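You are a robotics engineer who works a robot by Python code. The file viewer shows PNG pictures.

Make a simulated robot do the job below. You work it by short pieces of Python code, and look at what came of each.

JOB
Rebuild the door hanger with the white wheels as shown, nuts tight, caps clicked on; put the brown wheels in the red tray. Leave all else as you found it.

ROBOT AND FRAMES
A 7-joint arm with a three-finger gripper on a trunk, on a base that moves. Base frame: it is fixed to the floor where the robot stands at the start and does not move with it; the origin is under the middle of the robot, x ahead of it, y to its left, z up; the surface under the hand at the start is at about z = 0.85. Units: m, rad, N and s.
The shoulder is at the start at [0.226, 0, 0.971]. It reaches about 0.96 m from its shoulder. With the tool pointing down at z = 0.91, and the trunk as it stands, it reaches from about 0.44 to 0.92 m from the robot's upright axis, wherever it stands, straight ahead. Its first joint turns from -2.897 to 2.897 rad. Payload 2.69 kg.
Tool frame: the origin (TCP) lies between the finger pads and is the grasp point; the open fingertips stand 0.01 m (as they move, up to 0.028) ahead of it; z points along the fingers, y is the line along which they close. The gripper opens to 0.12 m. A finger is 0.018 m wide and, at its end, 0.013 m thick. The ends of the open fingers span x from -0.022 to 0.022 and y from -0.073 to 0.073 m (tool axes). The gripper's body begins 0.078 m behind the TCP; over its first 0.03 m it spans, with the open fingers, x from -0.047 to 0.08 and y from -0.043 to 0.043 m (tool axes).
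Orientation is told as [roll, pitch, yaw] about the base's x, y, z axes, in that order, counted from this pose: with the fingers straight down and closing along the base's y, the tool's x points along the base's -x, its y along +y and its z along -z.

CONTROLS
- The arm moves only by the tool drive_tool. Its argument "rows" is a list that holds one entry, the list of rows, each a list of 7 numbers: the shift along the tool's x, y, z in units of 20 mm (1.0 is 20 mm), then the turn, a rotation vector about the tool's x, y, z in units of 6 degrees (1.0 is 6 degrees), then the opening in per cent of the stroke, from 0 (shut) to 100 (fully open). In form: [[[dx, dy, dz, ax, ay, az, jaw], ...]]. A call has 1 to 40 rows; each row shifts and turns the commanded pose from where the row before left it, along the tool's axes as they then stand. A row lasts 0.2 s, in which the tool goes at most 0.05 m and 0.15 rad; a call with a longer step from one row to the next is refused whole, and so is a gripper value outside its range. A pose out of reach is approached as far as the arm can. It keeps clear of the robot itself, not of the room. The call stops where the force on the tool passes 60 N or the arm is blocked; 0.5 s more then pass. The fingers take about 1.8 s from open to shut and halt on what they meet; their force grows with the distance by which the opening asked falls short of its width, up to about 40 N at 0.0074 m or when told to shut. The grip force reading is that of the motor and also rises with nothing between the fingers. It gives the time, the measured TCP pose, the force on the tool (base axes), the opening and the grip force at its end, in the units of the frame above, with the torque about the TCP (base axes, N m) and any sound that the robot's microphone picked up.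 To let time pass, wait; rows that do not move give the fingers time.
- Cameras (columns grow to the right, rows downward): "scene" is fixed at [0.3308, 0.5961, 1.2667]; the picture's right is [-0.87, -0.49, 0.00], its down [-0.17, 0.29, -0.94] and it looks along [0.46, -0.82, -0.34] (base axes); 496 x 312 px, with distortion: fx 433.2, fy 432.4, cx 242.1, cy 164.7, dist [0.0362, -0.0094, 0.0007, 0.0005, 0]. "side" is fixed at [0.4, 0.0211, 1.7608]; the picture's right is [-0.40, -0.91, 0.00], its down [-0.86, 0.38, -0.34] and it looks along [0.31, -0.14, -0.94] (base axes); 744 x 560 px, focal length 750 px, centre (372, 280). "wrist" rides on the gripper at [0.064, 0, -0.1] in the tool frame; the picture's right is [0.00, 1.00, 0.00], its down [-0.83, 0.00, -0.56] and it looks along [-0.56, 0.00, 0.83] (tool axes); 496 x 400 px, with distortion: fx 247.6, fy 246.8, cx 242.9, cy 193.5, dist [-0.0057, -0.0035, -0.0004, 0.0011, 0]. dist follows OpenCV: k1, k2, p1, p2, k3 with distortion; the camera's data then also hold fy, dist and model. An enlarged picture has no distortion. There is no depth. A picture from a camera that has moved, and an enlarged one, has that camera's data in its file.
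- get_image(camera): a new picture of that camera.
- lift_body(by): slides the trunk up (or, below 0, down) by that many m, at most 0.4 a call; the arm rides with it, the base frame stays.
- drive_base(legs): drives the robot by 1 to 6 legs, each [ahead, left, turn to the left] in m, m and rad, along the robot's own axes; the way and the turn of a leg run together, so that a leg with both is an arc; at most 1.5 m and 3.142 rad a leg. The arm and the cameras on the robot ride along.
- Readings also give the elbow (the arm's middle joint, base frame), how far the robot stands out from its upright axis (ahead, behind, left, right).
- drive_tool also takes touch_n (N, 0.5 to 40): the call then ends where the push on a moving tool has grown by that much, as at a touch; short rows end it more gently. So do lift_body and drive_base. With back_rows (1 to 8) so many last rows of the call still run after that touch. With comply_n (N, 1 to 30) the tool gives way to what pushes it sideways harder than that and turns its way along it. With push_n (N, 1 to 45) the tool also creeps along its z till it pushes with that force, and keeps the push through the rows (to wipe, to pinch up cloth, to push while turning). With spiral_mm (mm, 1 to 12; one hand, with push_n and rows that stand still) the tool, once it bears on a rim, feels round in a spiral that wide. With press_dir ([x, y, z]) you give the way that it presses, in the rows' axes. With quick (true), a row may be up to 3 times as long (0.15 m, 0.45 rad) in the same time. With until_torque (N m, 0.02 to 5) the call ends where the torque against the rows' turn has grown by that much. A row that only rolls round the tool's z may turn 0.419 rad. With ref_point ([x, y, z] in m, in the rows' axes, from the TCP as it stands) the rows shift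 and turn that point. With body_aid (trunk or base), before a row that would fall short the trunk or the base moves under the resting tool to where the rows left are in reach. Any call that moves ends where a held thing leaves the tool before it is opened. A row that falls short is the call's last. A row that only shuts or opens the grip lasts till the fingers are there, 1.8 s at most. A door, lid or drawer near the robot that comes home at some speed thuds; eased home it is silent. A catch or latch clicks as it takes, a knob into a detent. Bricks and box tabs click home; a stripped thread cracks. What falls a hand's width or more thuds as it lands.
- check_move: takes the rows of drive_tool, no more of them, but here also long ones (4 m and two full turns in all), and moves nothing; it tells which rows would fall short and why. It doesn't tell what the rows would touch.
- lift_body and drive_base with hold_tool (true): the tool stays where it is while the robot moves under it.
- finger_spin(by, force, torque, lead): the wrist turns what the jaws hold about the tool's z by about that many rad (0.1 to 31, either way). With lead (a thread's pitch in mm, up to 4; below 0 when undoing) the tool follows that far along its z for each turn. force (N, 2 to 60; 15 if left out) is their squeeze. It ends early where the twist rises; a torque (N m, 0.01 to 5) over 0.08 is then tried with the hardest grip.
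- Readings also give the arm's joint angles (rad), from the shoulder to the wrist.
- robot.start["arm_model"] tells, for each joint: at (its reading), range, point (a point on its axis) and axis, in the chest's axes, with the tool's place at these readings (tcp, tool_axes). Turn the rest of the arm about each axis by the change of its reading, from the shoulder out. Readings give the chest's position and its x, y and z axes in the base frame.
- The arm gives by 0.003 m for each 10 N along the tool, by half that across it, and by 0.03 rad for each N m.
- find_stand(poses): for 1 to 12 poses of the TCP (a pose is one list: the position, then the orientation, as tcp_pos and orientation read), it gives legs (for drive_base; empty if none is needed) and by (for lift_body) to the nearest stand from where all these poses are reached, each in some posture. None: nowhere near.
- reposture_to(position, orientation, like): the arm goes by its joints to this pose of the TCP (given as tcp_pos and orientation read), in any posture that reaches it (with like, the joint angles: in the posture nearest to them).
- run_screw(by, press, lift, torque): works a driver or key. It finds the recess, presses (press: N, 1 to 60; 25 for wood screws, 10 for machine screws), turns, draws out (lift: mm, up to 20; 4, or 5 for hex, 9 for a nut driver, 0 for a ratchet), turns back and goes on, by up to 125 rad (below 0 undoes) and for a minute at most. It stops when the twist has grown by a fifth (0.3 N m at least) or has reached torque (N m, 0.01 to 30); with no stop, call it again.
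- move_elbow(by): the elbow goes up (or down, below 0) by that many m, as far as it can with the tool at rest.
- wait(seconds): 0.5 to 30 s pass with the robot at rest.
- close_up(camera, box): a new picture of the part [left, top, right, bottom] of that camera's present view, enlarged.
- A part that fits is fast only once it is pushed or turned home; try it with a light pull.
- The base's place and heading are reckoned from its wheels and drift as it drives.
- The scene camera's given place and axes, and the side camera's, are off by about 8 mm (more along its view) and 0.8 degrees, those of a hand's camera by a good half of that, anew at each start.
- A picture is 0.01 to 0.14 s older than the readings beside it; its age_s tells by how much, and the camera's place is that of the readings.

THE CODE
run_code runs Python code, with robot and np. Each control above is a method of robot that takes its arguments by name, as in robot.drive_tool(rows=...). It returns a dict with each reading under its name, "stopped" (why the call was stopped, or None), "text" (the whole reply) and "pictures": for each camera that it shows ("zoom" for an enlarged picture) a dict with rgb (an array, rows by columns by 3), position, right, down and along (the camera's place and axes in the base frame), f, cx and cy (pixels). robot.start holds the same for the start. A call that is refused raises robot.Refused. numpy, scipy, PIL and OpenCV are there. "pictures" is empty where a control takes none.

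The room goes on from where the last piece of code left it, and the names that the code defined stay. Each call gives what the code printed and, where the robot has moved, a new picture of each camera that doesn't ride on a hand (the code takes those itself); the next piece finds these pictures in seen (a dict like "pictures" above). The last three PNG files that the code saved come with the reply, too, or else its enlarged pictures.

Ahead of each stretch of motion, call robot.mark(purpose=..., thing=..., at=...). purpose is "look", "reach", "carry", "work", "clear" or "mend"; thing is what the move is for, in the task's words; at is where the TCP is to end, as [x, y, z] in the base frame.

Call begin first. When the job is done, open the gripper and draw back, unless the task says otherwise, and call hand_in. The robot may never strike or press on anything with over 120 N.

Request:
begin()

```text
The code runs in /workdir/runs/start0.
time_s: 0.0
tcp_pos: [0.5255, -0.3087, 0.9985]
orientation: [0.0, -0.001, 0.0]
contact_force: [-0.4, 0.3, -0.5]
ft_torque: [0.04, -0.01, 0.0]
width: 0.12
gripper_force: 0.1
joint angles: [1.789, 1.934, -1.15, 1.796, 2.039, -1.868, 0.157]
elbow: [0.1838, -0.3296, 1.1141]
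trunk travel left (down, up): [-0.548, 0.065]
robot x, y, heading: [-0.0003, 0.0011, -0.003]
stands out: [0.573, 0.306, 0.306, 0.401]
chest position: [0.126, -0.0007, 0.9709]
chest axes: [[1.0, 0.0, 0.0], [0.0, 1.0, 0.0], [0.0, 0.0, 1.0]]
at 0 s; pictures: scene, side
```

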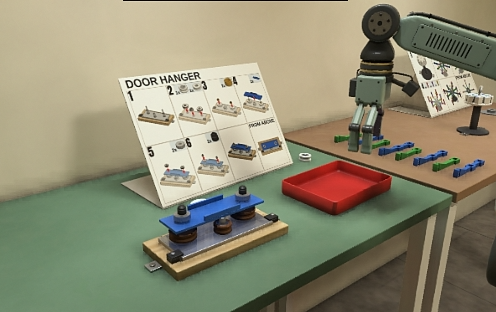

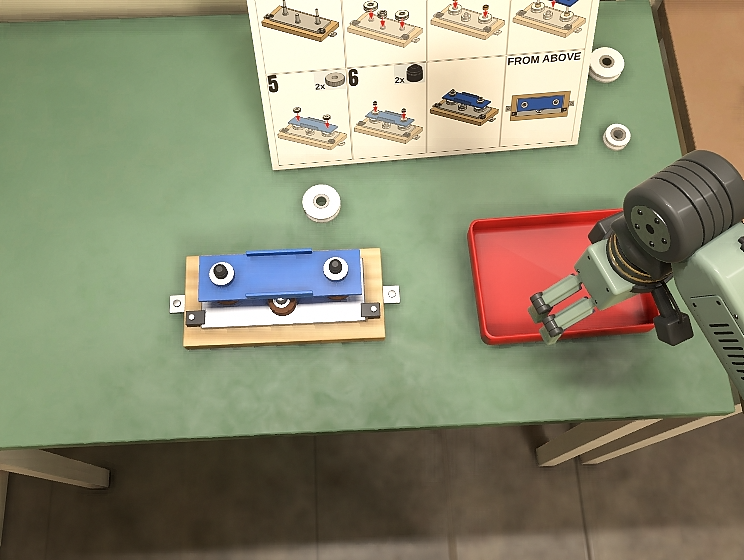

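```python
from PIL import Image
import os
print(robot.start.keys())
def save(p,name):
    Image.fromarray(np.asarray(p['rgb']).astype(np.uint8)).save(name)
def zoom(cam,box,name):
    r=robot.close_up(camera=cam,box=box)
    p=r['pictures']['zoom']
    save(p,name)
    return p
z1=zoom('scene',[110,55,300,215],'a.png')
z2=zoom('side',[240,0,430,170],'b.png')
z3=zoom('side',[420,0,610,170],'c.png')
print({k:v for k,v in z1.items() if k!='rgb'}, z1['rgb'].shape)
print(robot.start['arm_model'])
```

```text
dict_keys(['stopped', 'text', 'time_s', 'tcp_pos', 'orientation', 'contact_force', 'ft_torque', 'width', 'gripper_force', 'joint angles', 'elbow', 'trunk travel left (down, up)', 'robot x, y, heading', 'stands out', 'chest position', 'chest axes', 'pictures', 'arm_model'])
{'position': array([0.3308, 0.5961, 1.2667]), 'right': array([-0.8701, -0.4928,  0.    ]), 'down': array([-0.1669,  0.2947, -0.9409]), 'along': array([ 0.4637, -0.8187, -0.3387]), 'f': 843.4, 'cx': 319.8, 'cy': 213.4, 'age_s': 0.023} (312, 496, 3)
{'at': [1.78914, 1.93348, -1.14965, 1.79577, 2.03785, -1.86785, 0.15673], 'range': [[-2.86234, 2.86234], [-1.15192, 2.16421], [-2.56563, 2.56563], [0.03491, 2.56563], [-2.86234, 2.86234], [-2.00713, 2.00713], [-3.00197, 3.00197]], 'point': [[0.1, 0.0, 0.1], [0.1, 0.0, 0.0], [0.0781, -0.0986, 0.0383], [0.0596, -0.3306, 0.1412], [0.1687, -0.3453, 0.1902], [0.3999, -0.3088, 0.262], [0.4, -0.3088, 0.192]], 'axis': [[0.0, 0.0, -1.0], [-0.9763, 0.2166, 0.0], [-0.2025, -0.9128, 0.3547], [-0.329, 0.4046, 0.8533], [0.9443, 0.1489, 0.2935], [0.1556, -0.9878, 0.0007], [0.001, -0.0006, -1.0]], 'slides': [False, False, False, False, False, False, False], 'tcp': [0.4001, -0.3089, 0.0267], 'tool_axes': [[-1.0, 0.0005, -0.001], [0.0005, 1.0, -0.0006], [0.001, -0.0006, -1.0]]}
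at 0 s; pictures: a.png, b.png, c.png
```

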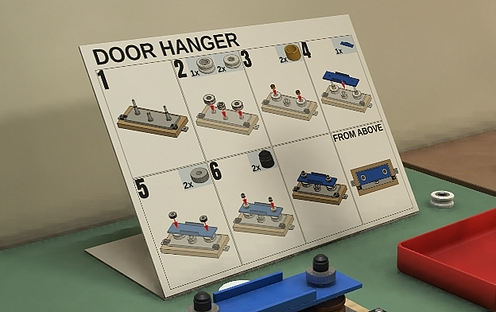

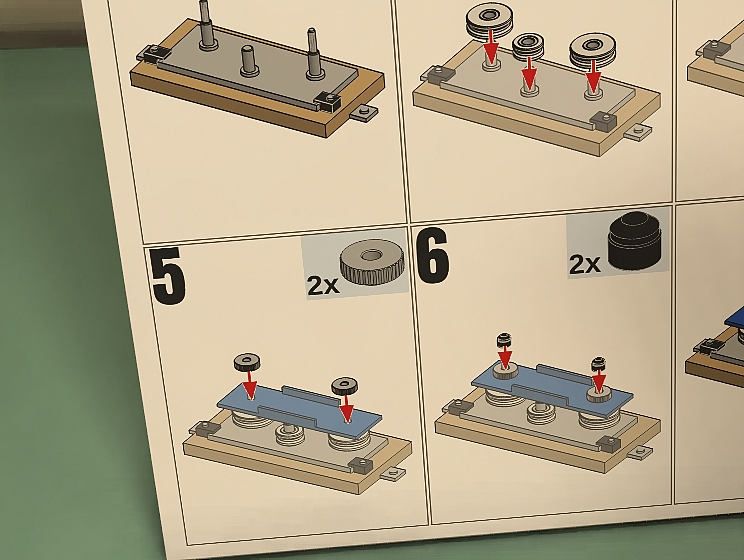

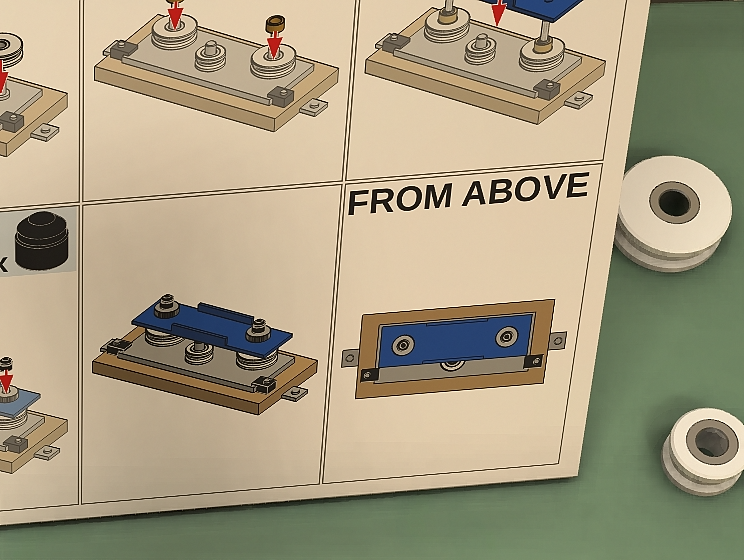

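```python
z1=zoom('scene',[125,72,207,124],'a.png')
z2=zoom('scene',[195,62,277,114],'b.png')
z3=zoom('scene',[135,175,295,285],'c.png')
```

```text
at 0 s; pictures: a.png, b.png, c.png
```

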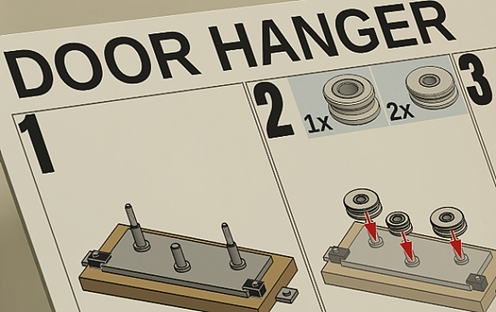

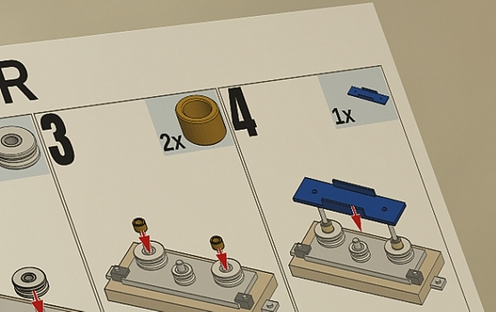

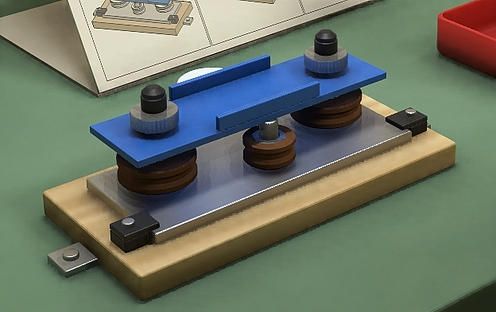

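```python
z1=zoom('side',[160,170,410,360],'a.png')
z2=zoom('side',[170,240,294,333],'b.png')
z3=zoom('side',[270,235,394,328],'c.png')
```

```text
at 0 s; pictures: a.png, b.png, c.png
```

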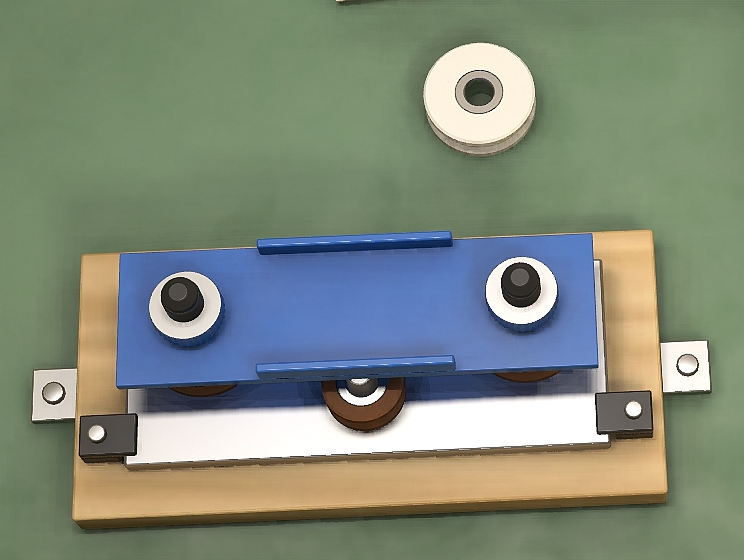

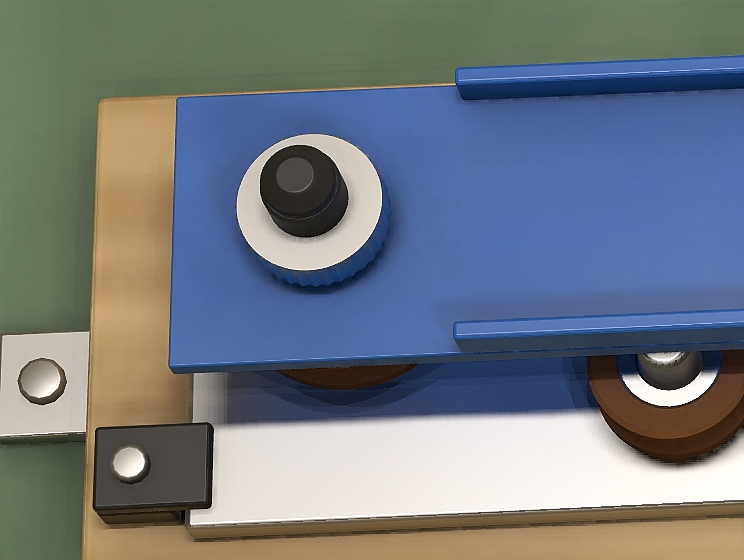

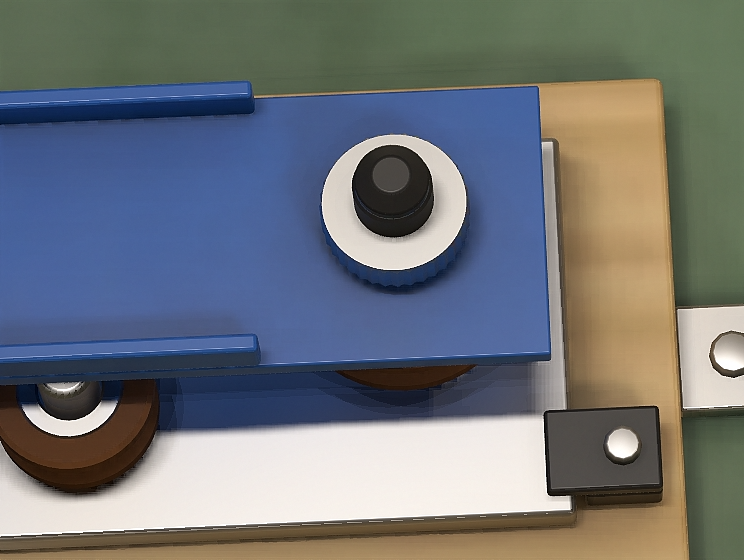

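```python
z1=zoom('scene',[150,195,232,247],'a.png')
z2=zoom('scene',[205,180,287,232],'b.png')
r=robot.get_image(camera='wrist'); w0=r['pictures']['wrist']; save(w0,'c.png')
print({k:v for k,v in w0.items() if k!='rgb'})
for c in ['scene','side']:
    print({k:v for k,v in robot.start['pictures'][c].items() if k!='rgb'})
print(r['text'])
```

```text
{'position': array([ 0.4612, -0.3095,  1.0971]), 'right': array([-3.9e-03,  1.0e+00,  4.0e-04]), 'down': array([0.8307, 0.003 , 0.5567]), 'along': array([ 0.5567,  0.0025, -0.8307]), 'f': 247.6, 'cx': 242.9, 'cy': 193.5, 'fy': 246.8, 'dist': array([-0.0057, -0.0035, -0.0004,  0.0011,  0.    ]), 'model': 'radial', 'age_s': 0.05}
{'position': array([0.3308, 0.5961, 1.2667]), 'right': array([-0.8701, -0.4928,  0.    ]), 'down': array([-0.1669,  0.2947, -0.9409]), 'along': array([ 0.4637, -0.8187, -0.3387]), 'f': 433.2, 'cx': 242.1, 'cy': 164.7, 'fy': 432.4, 'dist': array([ 0.0362, -0.0094,  0.0007,  0.0005,  0.    ]), 'model': 'radial', 'age_s': 0.023}
{'position': array([0.4   , 0.0211, 1.7608]), 'right': array([-0.404 , -0.9148,  0.    ]), 'down': array([-0.8608,  0.3801, -0.3385]), 'along': array([ 0.3096, -0.1367, -0.941 ]), 'f': 749.7, 'cx': 372.0, 'cy': 280.0, 'age_s': 0.037}
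taken
at 0 s; pictures: a.png, b.png, c.png
```

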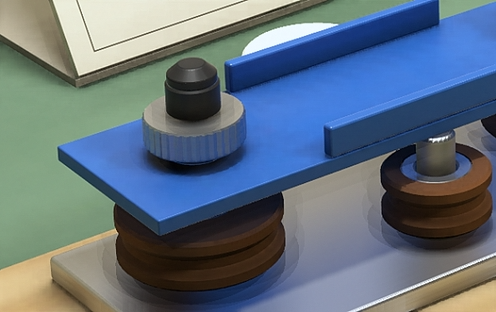

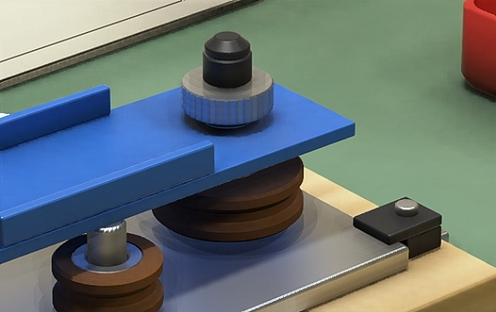

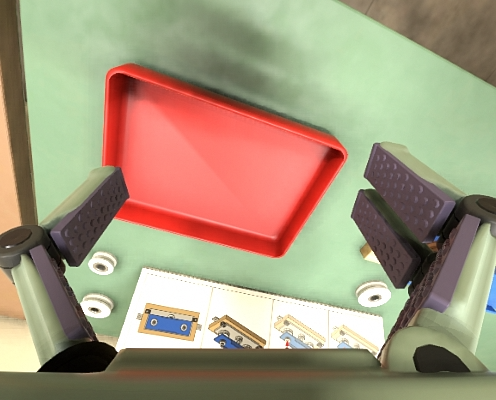

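```python
import cv2
from scipy.spatial.transform import Rotation as Rot
from scipy.optimize import least_squares
np.set_printoptions(precision=4,suppress=True,linewidth=150)
def K_of(p):
    return np.array([[p['f'],0,p['cx']],[0,p.get('fy',p['f']),p['cy']],[0,0,1.]]), np.array(p.get('dist',np.zeros(5)),float)
def Rc(p): return np.array([p['right'],p['down'],p['along']],float).T
def ray(p,uv):
    K,d=K_of(p)
    n=cv2.undistortPoints(np.array([[uv]],float),K,d)[0,0]
    v=Rc(p)@np.array([n[0],n[1],1.]); return np.array(p['position'],float), v/np.linalg.norm(v)
def onz(p,uv,z):
    o,v=ray(p,uv); return o+v*(z-o[2])/v[2]
def proj(p,X):
    K,d=K_of(p); X=np.atleast_2d(X).astype(float)
    Xc=(X-np.array(p['position']))@Rc(p)
    return cv2.projectPoints(Xc,np.zeros(3),np.zeros(3),K,d)[0][:,0]
def tri(obs):
    A=np.zeros((3,3));b=np.zeros(3);rs=[]
    for p,uv in obs:
        o,v=ray(p,uv);M=np.eye(3)-np.outer(v,v);A+=M;b+=M@o;rs.append((o,M))
    X=np.linalg.solve(A,b)
    return X,[round(float(np.linalg.norm(M@(X-o))),4) for o,M in rs]
scA,scB=z1,z2
sdA=zoom('side',[170,240,294,333],'t.png'); sdB=zoom('side',[270,235,394,328],'t.png')
feat={'capL':((scA,(191,64)),(sdA,(294,174))),
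'capR':((scB,(227,37)),(sdB,(391,174))),
'plate_backL':((scA,(58,147)),(sdA,(177,98))),
'plate_frontL':((scA,(160,222)),(sdA,(169,366))),
'plate_frontR':((scB,(355,123)),(sdB,(550,353))),
'clampR':((scB,(406,205)),(sdB,(622,444))),
'ribFL':((scA,(329,126)),(sdA,(455,329))),
'ribBL':((scA,(227,62)),(sdA,(457,75))),
'ribFR':((scB,(212,143)),(sdB,(258,342))),
'ribBR':((scB,(108,86)),(sdB,(251,88))),
}
for k,o in feat.items(): print(k,*tri(o))
z1=zoom('scene',[280,135,362,187],'a.png')
z2=zoom('side',[560,40,684,160],'b.png')
z3=zoom('scene',[330,60,420,170],'c.png')
```

```text
capL [0.7523 0.0601 0.949 ] [0.0011, 0.0011]
capR [ 0.7034 -0.0654  0.9497] [0.0011, 0.0011]
plate_backL [0.7891 0.0773 0.921 ] [0.001, 0.001]
plate_frontL [0.7365 0.0976 0.9203] [0.001, 0.001]
plate_frontR [ 0.6663 -0.0824  0.9215] [0.0009, 0.0009]
clampR [ 0.6519 -0.0917  0.892 ] [0.0009, 0.0009]
ribFL [0.717  0.0431 0.9307] [0.001, 0.001]
ribBL [0.7667 0.0242 0.9316] [0.0013, 0.0013]
ribFR [ 0.6887 -0.03    0.9305] [0.0011, 0.0011]
ribBR [ 0.7381 -0.049   0.9316] [0.0009, 0.0009]
at 0 s; pictures: a.png, b.png, c.png
```

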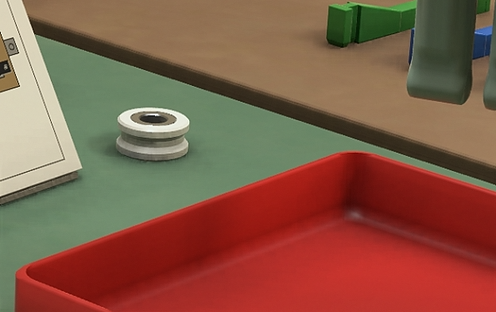

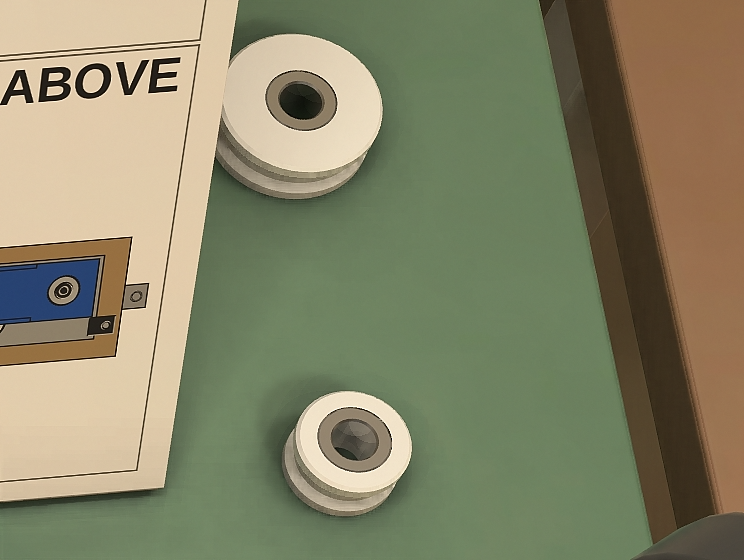

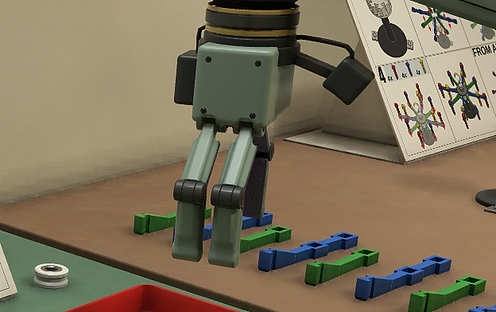

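```python
scW,sdW=z1,z2
SC=robot.start['pictures']['scene'];SD=robot.start['pictures']['side']
print('small',tri([(scW,(153,119)),(sdW,(354,439)),(w0,(101,264))]))
print('small2',tri([(scW,(153,119)),(sdW,(354,439))]))
print('sheet corner',tri([(scW,(81,168)),(sdW,(163,488))]))
print('big far',tri([(sdW,(301,101)),(w0,(96,308))]))
print('big near',tri([(SD,(321,201.5)),(w0,(374,298))]))
scH=zoom('scene',[135,175,295,285],'t.png'); sdH=zoom('side',[160,170,410,360],'t.png')
print('tabL',tri([(scH,(70,255)),(sdH,(53,392))]))
print('wood FL top',tri([(scH,(140,273)),(sdH,(72,519))]))
print('wood FR top',tri([(scH,(455,140)),(sdH,(667,493))]))
print('wood BL top',tri([(scH,(44,190)),(sdH,(82,255))]))
print('steel FL top',tri([(scH,(156,235)),(sdH,(126,463))]))
print('mid pin',tri([(scH,(269,119)),(sdH,(362,377))]))
for n,uv in dict(bigN=(321,201.5),bigF=(610,61),small=(619,133)).items():
    print(n,onz(SD,uv,0.868))
for uv in [(468,222),(482,343),(658,333),(625,209)]: print('tray',onz(SD,uv,0.875))
for uv in [(272,168),(579,143)]: print('sheet',onz(SD,uv,0.855))
for uv in [(0,447),(735,413),(655,0),(0,22),(240,12)]: print('table',onz(SD,uv,0.85))
z1=zoom('scene',[105,60,305,215],'a.png')
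z2=zoom('side',[440,150,744,400],'b.png')
print('sheet TL',onz(SC,(119,79),1.05))
```

```text
small (array([ 0.747 , -0.5053,  0.8693]), [0.0082, 0.0069, 0.0106])
small2 (array([ 0.7455, -0.4924,  0.8817]), [0.0005, 0.0005])
sheet corner (array([ 0.7584, -0.4398,  0.8712]), [0.0, 0.0])
big far (array([ 0.8681, -0.5602,  0.8509]), [0.0041, 0.0041])
big near (array([ 0.827 , -0.0935,  0.8571]), [0.0007, 0.0007])
tabL (array([0.7665, 0.1281, 0.8651]), [0.0009, 0.0009])
wood FL top (array([0.7066, 0.1375, 0.8777]), [0.0015, 0.0015])
wood FR top (array([ 0.6175, -0.0913,  0.879 ]), [0.0015, 0.0015])
wood BL top (array([0.8147, 0.0951, 0.8783]), [0.0008, 0.0008])
steel FL top (array([0.7178, 0.1083, 0.8829]), [0.0009, 0.0009])
mid pin (array([0.7027, 0.0065, 0.9161]), [0.0021, 0.0021])
bigN [ 0.8212 -0.0916  0.868 ]
bigF [ 0.8588 -0.5494  0.868 ]
small [ 0.7525 -0.5022  0.868 ]
tray [ 0.7142 -0.2532  0.875 ]
tray [ 0.5626 -0.1973  0.875 ]
tray [ 0.4869 -0.4001  0.875 ]
tray [ 0.6483 -0.4481  0.875 ]
sheet [ 0.9006 -0.0516  0.855 ]
sheet [ 0.7661 -0.4516  0.855 ]
table [0.6852 0.3812 0.85  ]
table [ 0.3648 -0.4449  0.85  ]
table [ 0.9351 -0.6766  0.85  ]
table [1.2907 0.227  0.85  ]
table [ 1.1647 -0.1028  0.85  ]
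sheet TL [ 1.3846 -0.4495  1.05  ]
at 0 s; pictures: t.png, a.png, b.png
```

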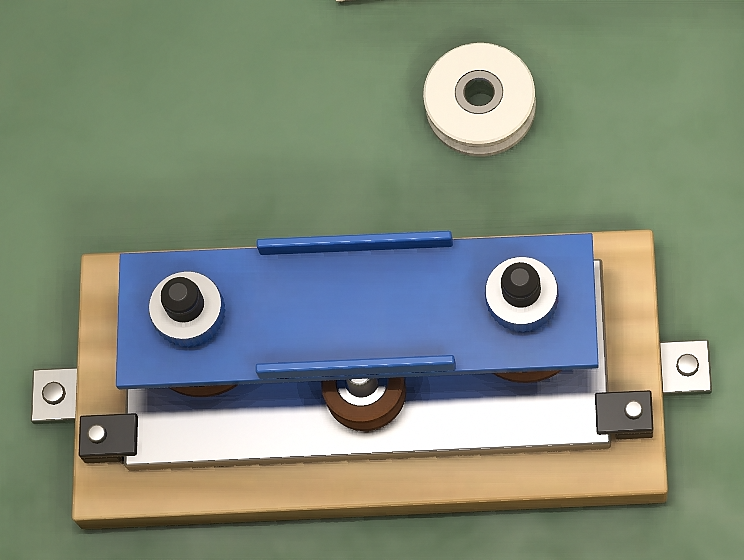

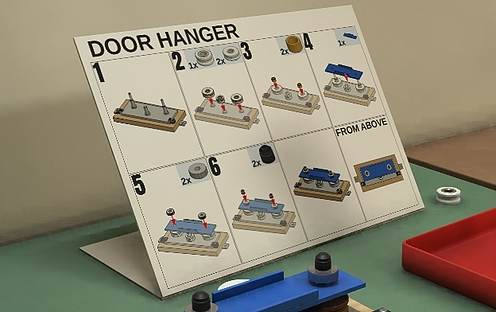

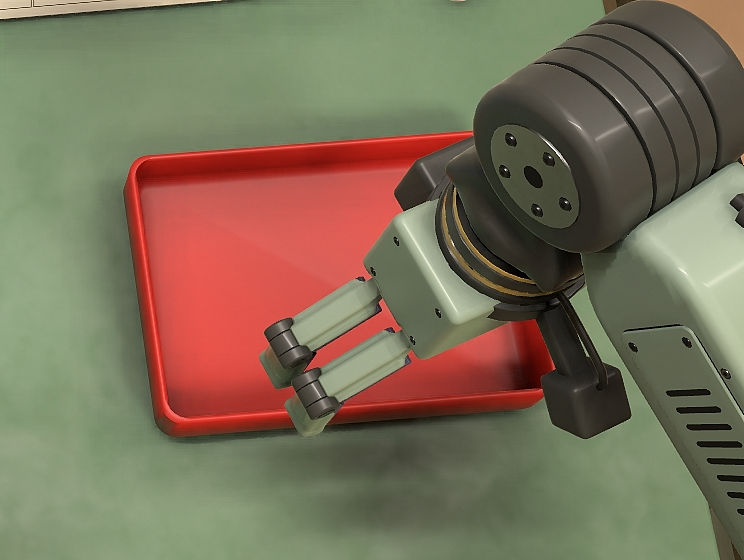

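```python
yaw0=np.radians(-21.3)
poses=[[0.752,0.06,0.90,0,0,yaw0],[0.752,0.06,1.02,0,0,yaw0],[0.703,-0.065,0.90,0,0,yaw0],[0.86,-0.555,0.875,0,0,yaw0],[0.86,-0.555,0.95,0,0,yaw0],[0.75,-0.50,0.875,0,0,yaw0],[0.60,-0.32,0.88,0,0,yaw0],[0.73,0.0,0.93,0,0,yaw0+np.pi/2],[0.82,-0.09,0.875,0,0,yaw0]]
r=robot.find_stand(poses=poses);print(r['text'])
# sheet plane: bottom edge + right edge seen in both cameras
scS=z1
A=tri([(SC,(161.5,208)),(SD,(272,168))]);B=tri([(scW,(81,168)),(sdW,(163,488))]);print(A,B)
# point on right margin: border between rows
sdC=zoom('side',[420,0,610,170],'t.png')
C=tri([(scS,(380,116)),(sdC,(603,162))]);print(C)
nrm=np.cross(B[0]-A[0],C[0]-A[0]);nrm/=np.linalg.norm(nrm);print(nrm,np.degrees(np.arcsin(abs(nrm[2]))))
for uv in [(351,5),(73,37)]:
    o,v=ray(scS,uv);print(o+v*((A[0]-o)@nrm)/(v@nrm))
z1=zoom('scene',[335,0,435,100],'a.png')
z2=zoom('scene',[325,100,407,160],'b.png')
z3=zoom('side',[515,255,639,350],'c.png')
```

```text
legs: [[0.225, -0.075, 0.0], [0.0, 0.0, -0.262]]
by: 0.0
(array([ 0.8949, -0.0507,  0.8655]), [0.0001, 0.0001]) (array([ 0.7584, -0.4398,  0.8712]), [0.0, 0.0])
(array([ 0.8308, -0.4549,  0.9843]), [0.004, 0.004])
[-0.7896  0.2849  0.5435] 32.92005341313507
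[ 0.9087 -0.5064  1.1244]
[ 1.0486 -0.1124  1.1211]
at 0 s; pictures: scene, side, a.png, b.png, c.png
```

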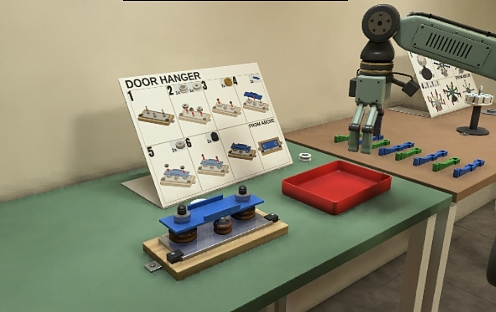

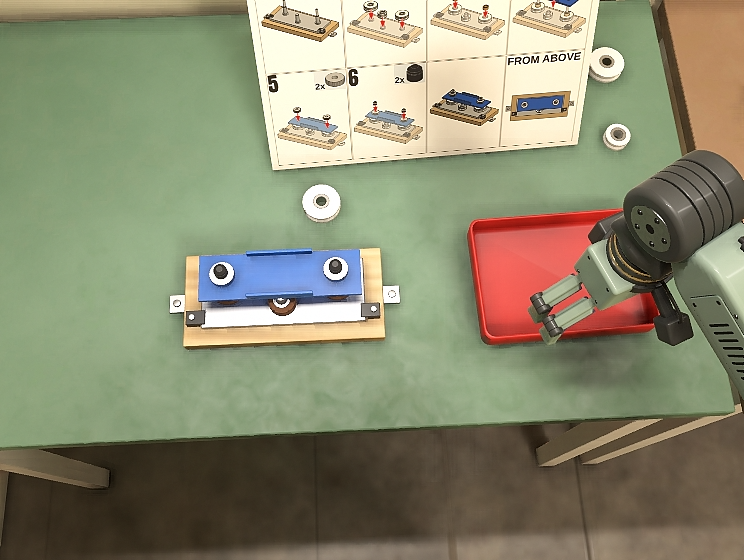

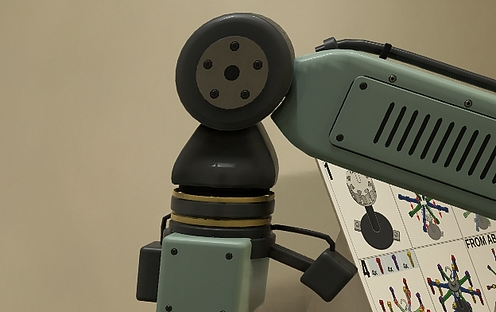

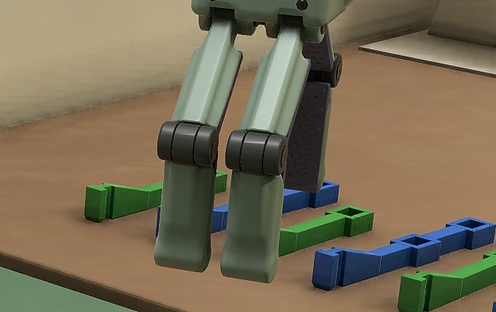

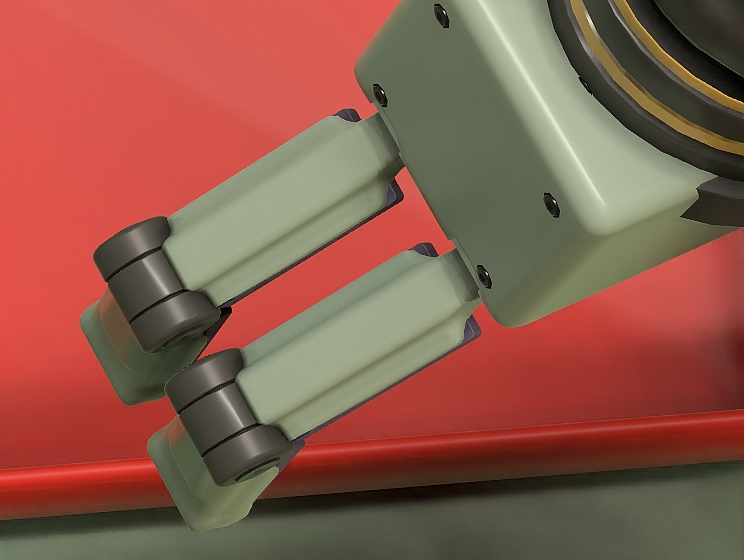

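```python
AM=robot.start['arm_model']
q0=np.array(AM['at']);PT=np.array(AM['point']);AX=np.array(AM['axis']);RG=np.array(AM['range'])
R0=np.array([[-1,0,0],[0,1,0],[0,0,-1.]])
def Rof(o): return Rot.from_euler('xyz',o).as_matrix()@R0
def fk(q):
    R=np.eye(3);t=np.zeros(3);pts=[]
    for i in range(7):
        pts.append(R@PT[i]+t)
        Ri=Rot.from_rotvec(AX[i]/np.linalg.norm(AX[i])*(q[i]-q0[i])).as_matrix()
        t=t+R@(PT[i]-Ri@PT[i]);R=R@Ri
    return R@np.array(AM['tcp'])+t,R@np.array(AM['tool_axes']).T,pts
def ik(pos,Rw,base,qs,cz=0.971):
    Rb=Rot.from_euler('z',base[2]).as_matrix();c=np.array([base[0],base[1],cz])+Rb@np.array([0.126,0,0])
    p=Rb.T@(np.array(pos)-c);Rr=Rb.T@Rw
    def res(q):
        a,b,_=fk(q)
        return np.r_[(a-p)*100,Rot.from_matrix(b@Rr.T).as_rotvec()*30,0.02*(q-qs)]
    s=least_squares(res,np.clip(qs,RG[:,0]+1e-3,RG[:,1]-1e-3),bounds=(RG[:,0],RG[:,1]))
    return s.x,np.linalg.norm(s.fun[:6])*10,Rb@fk(s.x)[2][3]+c
print(np.linalg.norm(PT[3]-PT[1]),np.linalg.norm(PT[5]-PT[3]))
for base in [(0.09,-0.16,yaw0),(0.11,-0.12,yaw0),(0.08,-0.20,yaw0)]:
    print(base)
    for P in poses:
        q,e,el=ik(P[:3],Rof(P[3:]),base,q0)
        print(np.round(P,2),np.round(q,2),round(e,1),np.round(el,2))
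```

```text
0.361754004815427 0.3617623114698379
(0.09, -0.16, np.float64(-0.3717551306747922))
[ 0.75  0.06  0.9   0.    0.   -0.37] [-0.15  1.97 -1.55  1.53  1.97 -1.6   1.69] 0.0 [ 0.63 -0.28  1.11]
[ 0.75  0.06  1.02  0.    0.   -0.37] [-0.2   2.16 -1.52  1.31  2.13 -1.75  1.58] 0.0 [ 0.6  -0.26  1.17]
[ 0.7  -0.06  0.9   0.    0.   -0.37] [ 0.28  2.14 -1.51  1.92  2.13 -1.43  1.62] 0.0 [ 0.56 -0.4   1.17]
[ 0.86 -0.56  0.88  0.    0.   -0.37] [ 0.68  1.79 -1.51  1.07  1.73 -1.72  0.4 ] 0.0 [ 0.5  -0.53  1.05]
[ 0.86 -0.56  0.95  0.    0.   -0.37] [ 0.63  1.89 -1.48  0.92  1.78 -1.83  0.34] 0.0 [ 0.51 -0.51  1.09]
[ 0.75 -0.5   0.88  0.    0.   -0.37] [ 1.02  1.85 -1.46  1.67  1.86 -1.65  0.68] 0.0 [ 0.4  -0.58  1.07]
[ 0.6  -0.32  0.88  0.    0.   -0.37] [ 1.25  2.14 -1.29  2.35  2.17 -1.35  1.12] 0.0 [ 0.32 -0.54  1.17]
[0.73 0.   0.93 0.   0.   1.2 ] [ 0.03  1.95 -1.4   1.69  1.97 -1.69  0.15] 0.0 [ 0.62 -0.34  1.11]
[ 0.82 -0.09  0.88  0.    0.   -0.37] [ 0.16  1.9  -1.54  1.57  1.9  -1.6   1.42] 0.0 [ 0.61 -0.38  1.09]
(0.11, -0.12, np.float64(-0.3717551306747922))
[ 0.75  0.06  0.9   0.    0.   -0.37] [-0.01  2.03 -1.55  1.69  2.03 -1.54  1.7 ] 0.0 [ 0.63 -0.28  1.13]
[ 0.75  0.06  1.02  0.    0.   -0.37] [-0.04  2.16 -1.43  1.48  2.16 -1.74  1.62] 0.0 [ 0.61 -0.26  1.18]
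[ 0.7  -0.06  0.9   0.    0.   -0.37] [ 0.43  2.16 -1.46  2.04  2.15 -1.4   1.59] 0.0 [ 0.55 -0.39  1.18]
[ 0.86 -0.56  0.88  0.    0.   -0.37] [ 0.74  1.78 -1.51  1.04  1.73 -1.73  0.32] 0.0 [ 0.51 -0.5   1.05]
[ 0.86 -0.56  0.95  0.    0.   -0.37] [ 0.68  1.89 -1.48  0.9   1.77 -1.83  0.26] 0.0 [ 0.52 -0.48  1.09]
[ 0.75 -0.5   0.88  0.    0.   -0.37] [ 1.09  1.83 -1.46  1.65  1.84 -1.66  0.59] 0.0 [ 0.39 -0.54  1.07]
[ 0.6  -0.32  0.88  0.    0.   -0.37] [ 1.39  2.08 -1.26  2.37  2.14 -1.4   1.02] 0.0 [ 0.3  -0.51  1.16]
[0.73 0.   0.93 0.   0.   1.2 ] [ 0.17  1.98 -1.36  1.83  2.02 -1.66  0.15] 0.0 [ 0.62 -0.34  1.12]
[ 0.82 -0.09  0.88  0.    0.   -0.37] [ 0.29  1.93 -1.53  1.69  1.93 -1.57  1.4 ] 0.0 [ 0.61 -0.38  1.1 ]
(0.08, -0.2, np.float64(-0.3717551306747922))
[ 0.75  0.06  0.9   0.    0.   -0.37] [-0.28  1.93 -1.56  1.39  1.92 -1.64  1.69] 0.0 [ 0.63 -0.28  1.1 ]
[ 0.75  0.06  1.02  0.    0.   -0.37] [-0.35  2.1  -1.52  1.16  2.05 -1.81  1.58] 0.0 [ 0.6  -0.25  1.15]
[ 0.7  -0.06  0.9   0.    0.   -0.37] [ 0.14  2.1  -1.53  1.83  2.09 -1.47  1.68] 0.0 [ 0.58 -0.4   1.15]
[ 0.86 -0.56  0.88  0.    0.   -0.37] [ 0.65  1.79 -1.51  1.13  1.75 -1.72  0.49] 0.0 [ 0.5  -0.56  1.05]
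[ 0.86 -0.56  0.95  0.    0.   -0.37] [ 0.6   1.9  -1.48  0.99  1.8  -1.82  0.44] 0.0 [ 0.51 -0.54  1.09]
[ 0.75 -0.5   0.88  0.    0.   -0.37] [ 0.96  1.86 -1.46  1.7   1.87 -1.63  0.77] 0.0 [ 0.41 -0.61  1.08]
[ 0.6  -0.32  0.88  0.    0.   -0.37] [ 1.12  2.16 -1.3   2.35  2.18 -1.33  1.24] 0.0 [ 0.35 -0.57  1.18]
[0.73 0.   0.93 0.   0.   1.2 ] [-0.1   1.93 -1.42  1.58  1.94 -1.71  0.16] 0.0 [ 0.62 -0.34  1.1 ]
[ 0.82 -0.09  0.88  0.    0.   -0.37] [ 0.05  1.88 -1.55  1.48  1.87 -1.62  1.44] 0.0 [ 0.62 -0.39  1.08]
at 0 s; pictures: none, as the robot has not moved
```

```python
from scipy.spatial.transform import Slerp
S={'r':robot.start,'jaw':0.12}
LOG=[]
def cur(): return np.array(S['r']['tcp_pos'],float),Rof(S['r']['orientation'])
def Ry(y): return Rof([0,0,y])
def brief(r):
    print('t',r['time_s'],'tcp',r['tcp_pos'],'ori',r['orientation'],'F',r['contact_force'],'T',r['ft_torque'],'w',r['width'],'gf',r['gripper_force'],'stop',r['stopped'])
    for l in r['text'].split('\n'):
        if not any(l.startswith(k) for k in ['time_s','tcp_pos','orientation','contact_force','ft_torque','width','gripper_force','joint angles','elbow','trunk travel','robot x','stands out','chest ']): print('   >',l)
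def upd(r,quiet=False):
    S['r']=r;LOG.append({k:v for k,v in r.items() if k!='pictures'})
    if not quiet: brief(r)
    return r
def plan(wps,p0=None,Rs=None,j0=None,acc=0.45):
    # wps: dicts p,R,j (opening m),v (speed on the way there),b (blend radius at it)
    if p0 is None: p0,Rs=cur()
    if j0 is None: j0=S['jaw']
    P=[np.array(p0,float)];RR=[Rs];J=[j0];V=[0];Bl=[0]
    for w in wps:
        P.append(np.array(w.get('p',P[-1]),float));RR.append(w.get('R',RR[-1]));J.append(w.get('j',J[-1]));V.append(w.get('v',0.22));Bl.append(w.get('b',0.0))
    n=len(P);L=[max(np.linalg.norm(P[i+1]-P[i]),1e-6) for i in range(n-1)]
    cum=np.r_[0,np.cumsum(L)]
    s=np.unique(np.r_[np.linspace(0,cum[-1],1500),cum])
    X=np.array([np.interp(s,cum,np.array(P)[:,k]) for k in range(3)]).T
    for i in range(1,n-1):
        b=min(Bl[i],L[i-1]*(0.5 if i>1 and Bl[i-1]>0 else 0.95),L[i]*(0.5 if i<n-2 and Bl[i+1]>0 else 0.95))
        if b<=0: continue
        a=P[i]+(P[i-1]-P[i])/L[i-1]*b;c=P[i]+(P[i+1]-P[i])/L[i]*b
        m=(s>cum[i]-b)&(s<cum[i]+b);t=((s[m]-cum[i]+b)/(2*b))[:,None]
        X[m]=(1-t)**2*a+2*t*(1-t)*P[i]+t*t*c
    sl=Slerp(cum,Rot.from_matrix(np.array(RR)))
    seg=np.clip(np.searchsorted(cum,s,side='right')-1,0,n-2)
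    vm=np.array([min(V[i+1],L[i]/max(Rot.from_matrix(RR[i].T@RR[i+1]).magnitude(),1e-9)*0.68,L[i]/max(abs(J[i+1]-J[i]),1e-9)*0.06) for i in range(n-1)])[seg]
    ds=np.diff(s);v=vm.copy();v[0]=min(v[0],0.015);v[-1]=min(v[-1],0.01)
    for k in range(1,len(s)): v[k]=min(v[k],np.sqrt(v[k-1]**2+2*acc*ds[k-1]))
    for k in range(len(s)-2,-1,-1): v[k]=min(v[k],np.sqrt(v[k+1]**2+2*acc*ds[k]))
    T=np.r_[0,np.cumsum(ds/((v[1:]+v[:-1])/2))]
    N=max(1,int(np.ceil(T[-1]/0.2)));ss=np.clip(np.interp(np.linspace(0,T[-1],N+1),T,s),0,cum[-1])
    Xs=np.array([np.interp(ss,s,X[:,k]) for k in range(3)]).T;Rm=sl(ss).as_matrix();Js=np.interp(ss,cum,J)
    rows=[]
    for k in range(N):
        d=Rm[k].T@(Xs[k+1]-Xs[k])/0.02;a=Rot.from_matrix(Rm[k].T@Rm[k+1]).as_rotvec()/np.radians(6)
        rows.append([*map(float,d),*map(float,a),float(np.clip(Js[k+1]/0.12*100,0,100))])
    return rows,J[-1]
def go(wps,chk=True,**kw):
    rows,j=plan(wps)
    assert len(rows)<=40,len(rows)
    if chk:
        c=robot.check_move(rows=[rows])
        S['chk']=c['text']
        if 'short' in c['text'].lower() and not c['text'].lower().startswith(('no ','all','every')): print('CHECK:',c['text'])
    r=robot.drive_tool(rows=[rows],**kw);S['jaw']=j
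    return upd(r)
PICS={}
def shot(name,cam='wrist',box=None,fn=None):
    r=robot.get_image(camera=cam) if box is None else robot.close_up(camera=cam,box=[int(round(b)) for b in box])
    p=dict(r['pictures'][cam if box is None else 'zoom']);p['cam']=cam;p['tcp'],p['Rt']=cur();p['width']=S['r']['width']
    PICS[name]=p
    if fn: save(p,fn)
    return p
rows,_=plan([dict(p=[0.695,-0.062,1.03],R=Ry(yaw0),j=0.04)])
print(len(rows));print(robot.check_move(rows=[rows])['text'])
robot.mark(purpose='reach',thing='right cap',at=[0.695,-0.062,1.03])
r=go([dict(p=[0.695,-0.062,1.03],R=Ry(yaw0),j=0.04)])
print(r['text'])
shot('w1',fn='a.png');
```

```text
10
every row is in reach
t 2.5 tcp [0.6961, -0.0623, 1.0274] ori [-0.001, 0.003, -0.376] F [-0.1, 0.7, -1.2] T [0.0, 0.0, -0.02] w 0.0393 gf 0.0 stop None
   > joints allow a turn about the tool's z of: [1.92, -4.014]
time_s: 2.5
tcp_pos: [0.6961, -0.0623, 1.0274]
orientation: [-0.001, 0.003, -0.376]
contact_force: [-0.1, 0.7, -1.2]
ft_torque: [0.0, 0.0, -0.02]
width: 0.0393
gripper_force: 0.0
joint angles: [1.047, 2.066, -1.262, 1.574, 2.089, -1.845, 1.052]
elbow: [0.4103, -0.2521, 1.1503]
joints allow a turn about the tool's z of: [1.92, -4.014]
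trunk travel left (down, up): [-0.548, 0.065]
robot x, y, heading: [-0.0003, 0.0011, -0.003]
stands out: [0.748, 0.306, 0.306, 0.328]
chest position: [0.1263, 0.0009, 0.9705]
chest axes: [[1.0, 0.0, 0.0], [0.0, 1.0, 0.0], [0.0, 0.0, 1.0]]
at 2 s; pictures: scene, side, a.png
```

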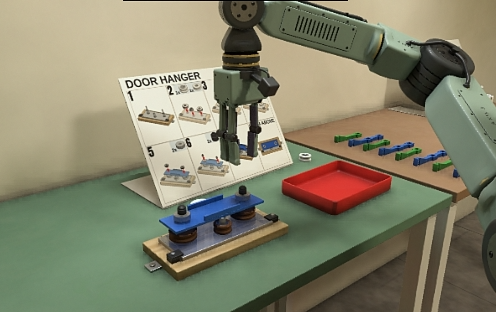

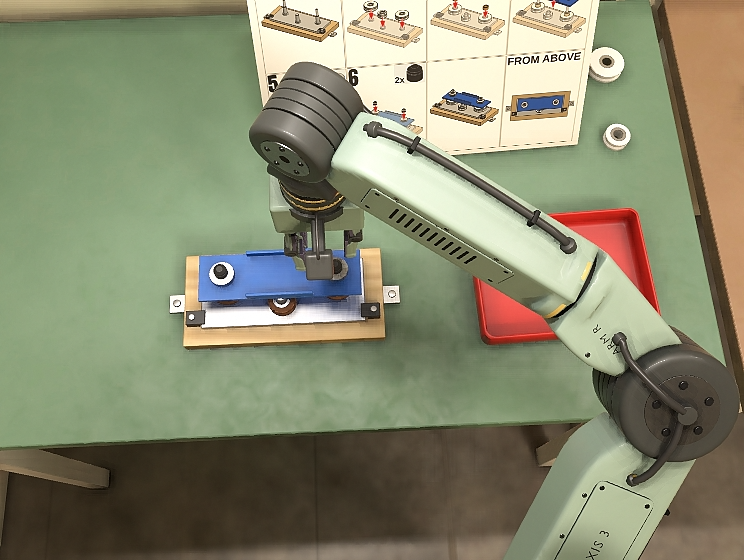

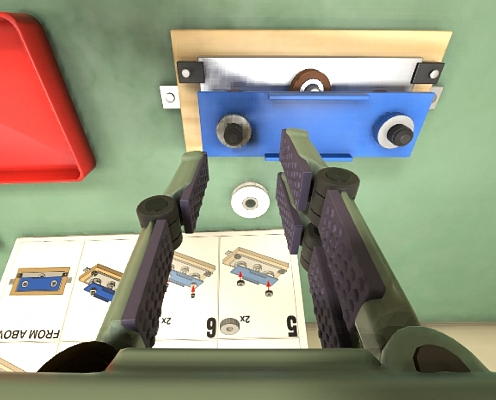

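```python
shot('w1a',box=[150,30,350,191]);shot('w1b',box=[270,30,470,191]);shot('s1',cam='scene',box=[190,85,290,175],fn='a.png')
th=yaw0+0.003;Vm=np.array([[np.sin(th),-(1-np.cos(th))],[1-np.cos(th),np.sin(th)]])/th
al=np.linalg.solve(Vm,np.array([0.085,-0.17]));print(al)
robot.mark(purpose='reach',thing='right cap (base to a stand that reaches hanger, tray and wheels)',at=[0.696,-0.062,1.027])
r=upd(robot.drive_base(legs=[[float(al[0]),float(al[1]),float(th)]],hold_tool=True))
print(r['text'])
shot('w2',fn='b.png');shot('s2',cam='scene',box=[190,85,290,175],fn='c.png');
```

```text
[ 0.1154 -0.1524]
t 6.9 tcp [0.6989, -0.0568, 1.028] ori [-0.003, -0.001, -0.365] F [-0.1, -0.3, 0.8] T [-0.03, 0.01, 0.0] w 0.0393 gf 0.0 stop None
time_s: 6.9
tcp_pos: [0.6989, -0.0568, 1.028]
orientation: [-0.003, -0.001, -0.365]
contact_force: [-0.1, -0.3, 0.8]
ft_torque: [-0.03, 0.01, 0.0]
width: 0.0393
gripper_force: 0.0
joint angles: [0.222, 2.166, -1.278, 1.691, 2.206, -1.744, 1.621]
elbow: [0.5601, -0.3818, 1.1816]
trunk travel left (down, up): [-0.548, 0.066]
robot x, y, heading: [0.0887, -0.1691, -0.355]
stands out: [0.604, 0.306, 0.363, 0.306]
chest position: [0.206, -0.2135, 0.9708]
chest axes: [[0.9355, -0.3533, 0.0], [0.3533, 0.9355, -0.0001], [0.0001, 0.0001, 1.0]]
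at 7 s; pictures: scene, side, a.png, b.png, c.png
```

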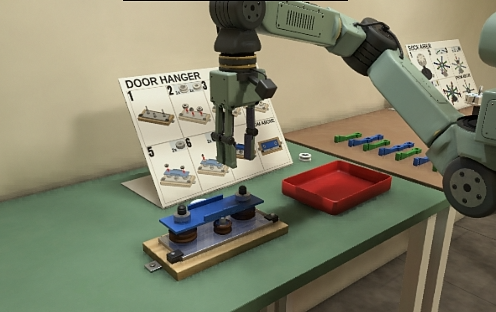

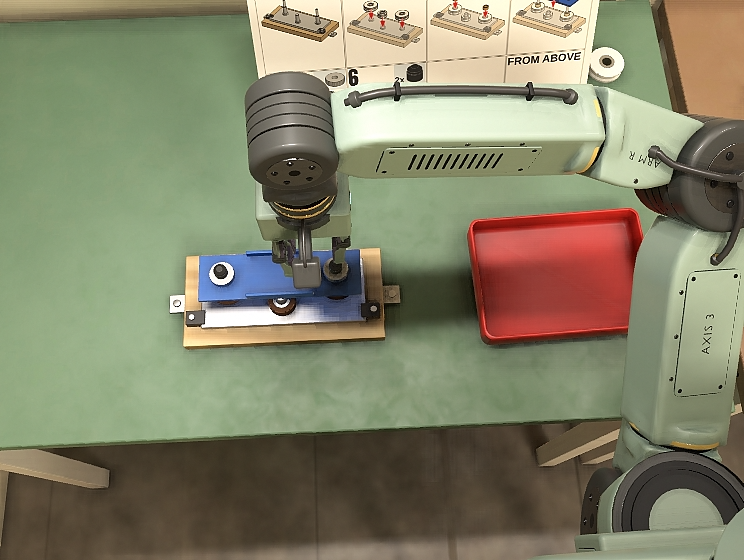

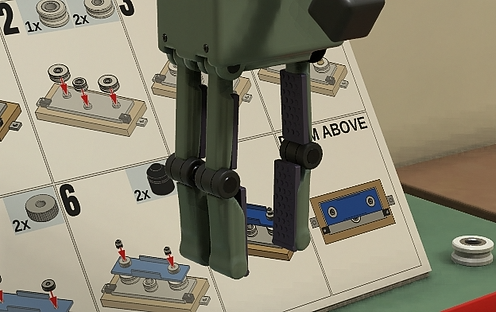

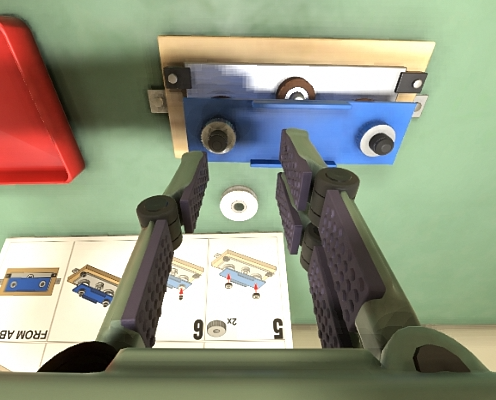

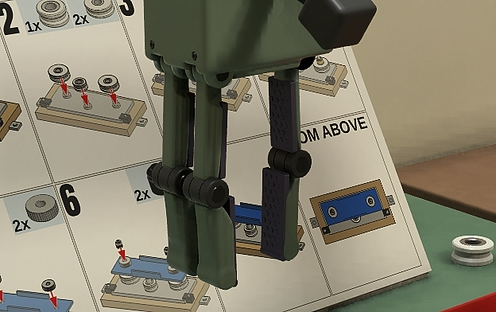

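```python
def big(p,fn,k=2):
    im=Image.fromarray(np.asarray(p['rgb']).astype(np.uint8));im.resize((im.width*k,im.height*k),Image.BICUBIC).save(fn)
big(shot('w2a',box=[140,25,290,171]),'a.png');big(shot('w2b',box=[290,30,450,170]),'b.png');big(shot('w2f',box=[160,115,340,260]),'c.png')
for n in ['w2a','w2b','w2f']: print({k:v for k,v in PICS[n].items() if k not in('rgb','Rt')})
```

```text
{'position': array([ 0.6369, -0.0353,  1.1262]), 'right': array([ 0.3536,  0.9353, -0.0003]), 'down': array([ 0.7773, -0.2937,  0.5564]), 'along': array([ 0.5204, -0.197 , -0.8309]), 'f': 662.5, 'cx': 323.6, 'cy': 454.6, 'age_s': 0.053, 'cam': 'wrist', 'tcp': array([ 0.6989, -0.0568,  1.028 ]), 'width': 0.0393}
{'position': array([ 0.6369, -0.0353,  1.1262]), 'right': array([ 0.3536,  0.9353, -0.0003]), 'down': array([ 0.7773, -0.2937,  0.5564]), 'along': array([ 0.5204, -0.197 , -0.8309]), 'f': 688.3, 'cx': -107.6, 'cy': 459.6, 'age_s': 0.053, 'cam': 'wrist', 'tcp': array([ 0.6989, -0.0568,  1.028 ]), 'width': 0.0393}
{'position': array([ 0.6369, -0.0353,  1.1262]), 'right': array([ 0.3536,  0.9353, -0.0003]), 'down': array([ 0.7773, -0.2937,  0.5564]), 'along': array([ 0.5204, -0.197 , -0.8309]), 'f': 669.5, 'cx': 228.9, 'cy': 213.2, 'age_s': 0.053, 'cam': 'wrist', 'tcp': array([ 0.6989, -0.0568,  1.028 ]), 'width': 0.0393}
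at 7 s; pictures: a.png, b.png, c.png
```

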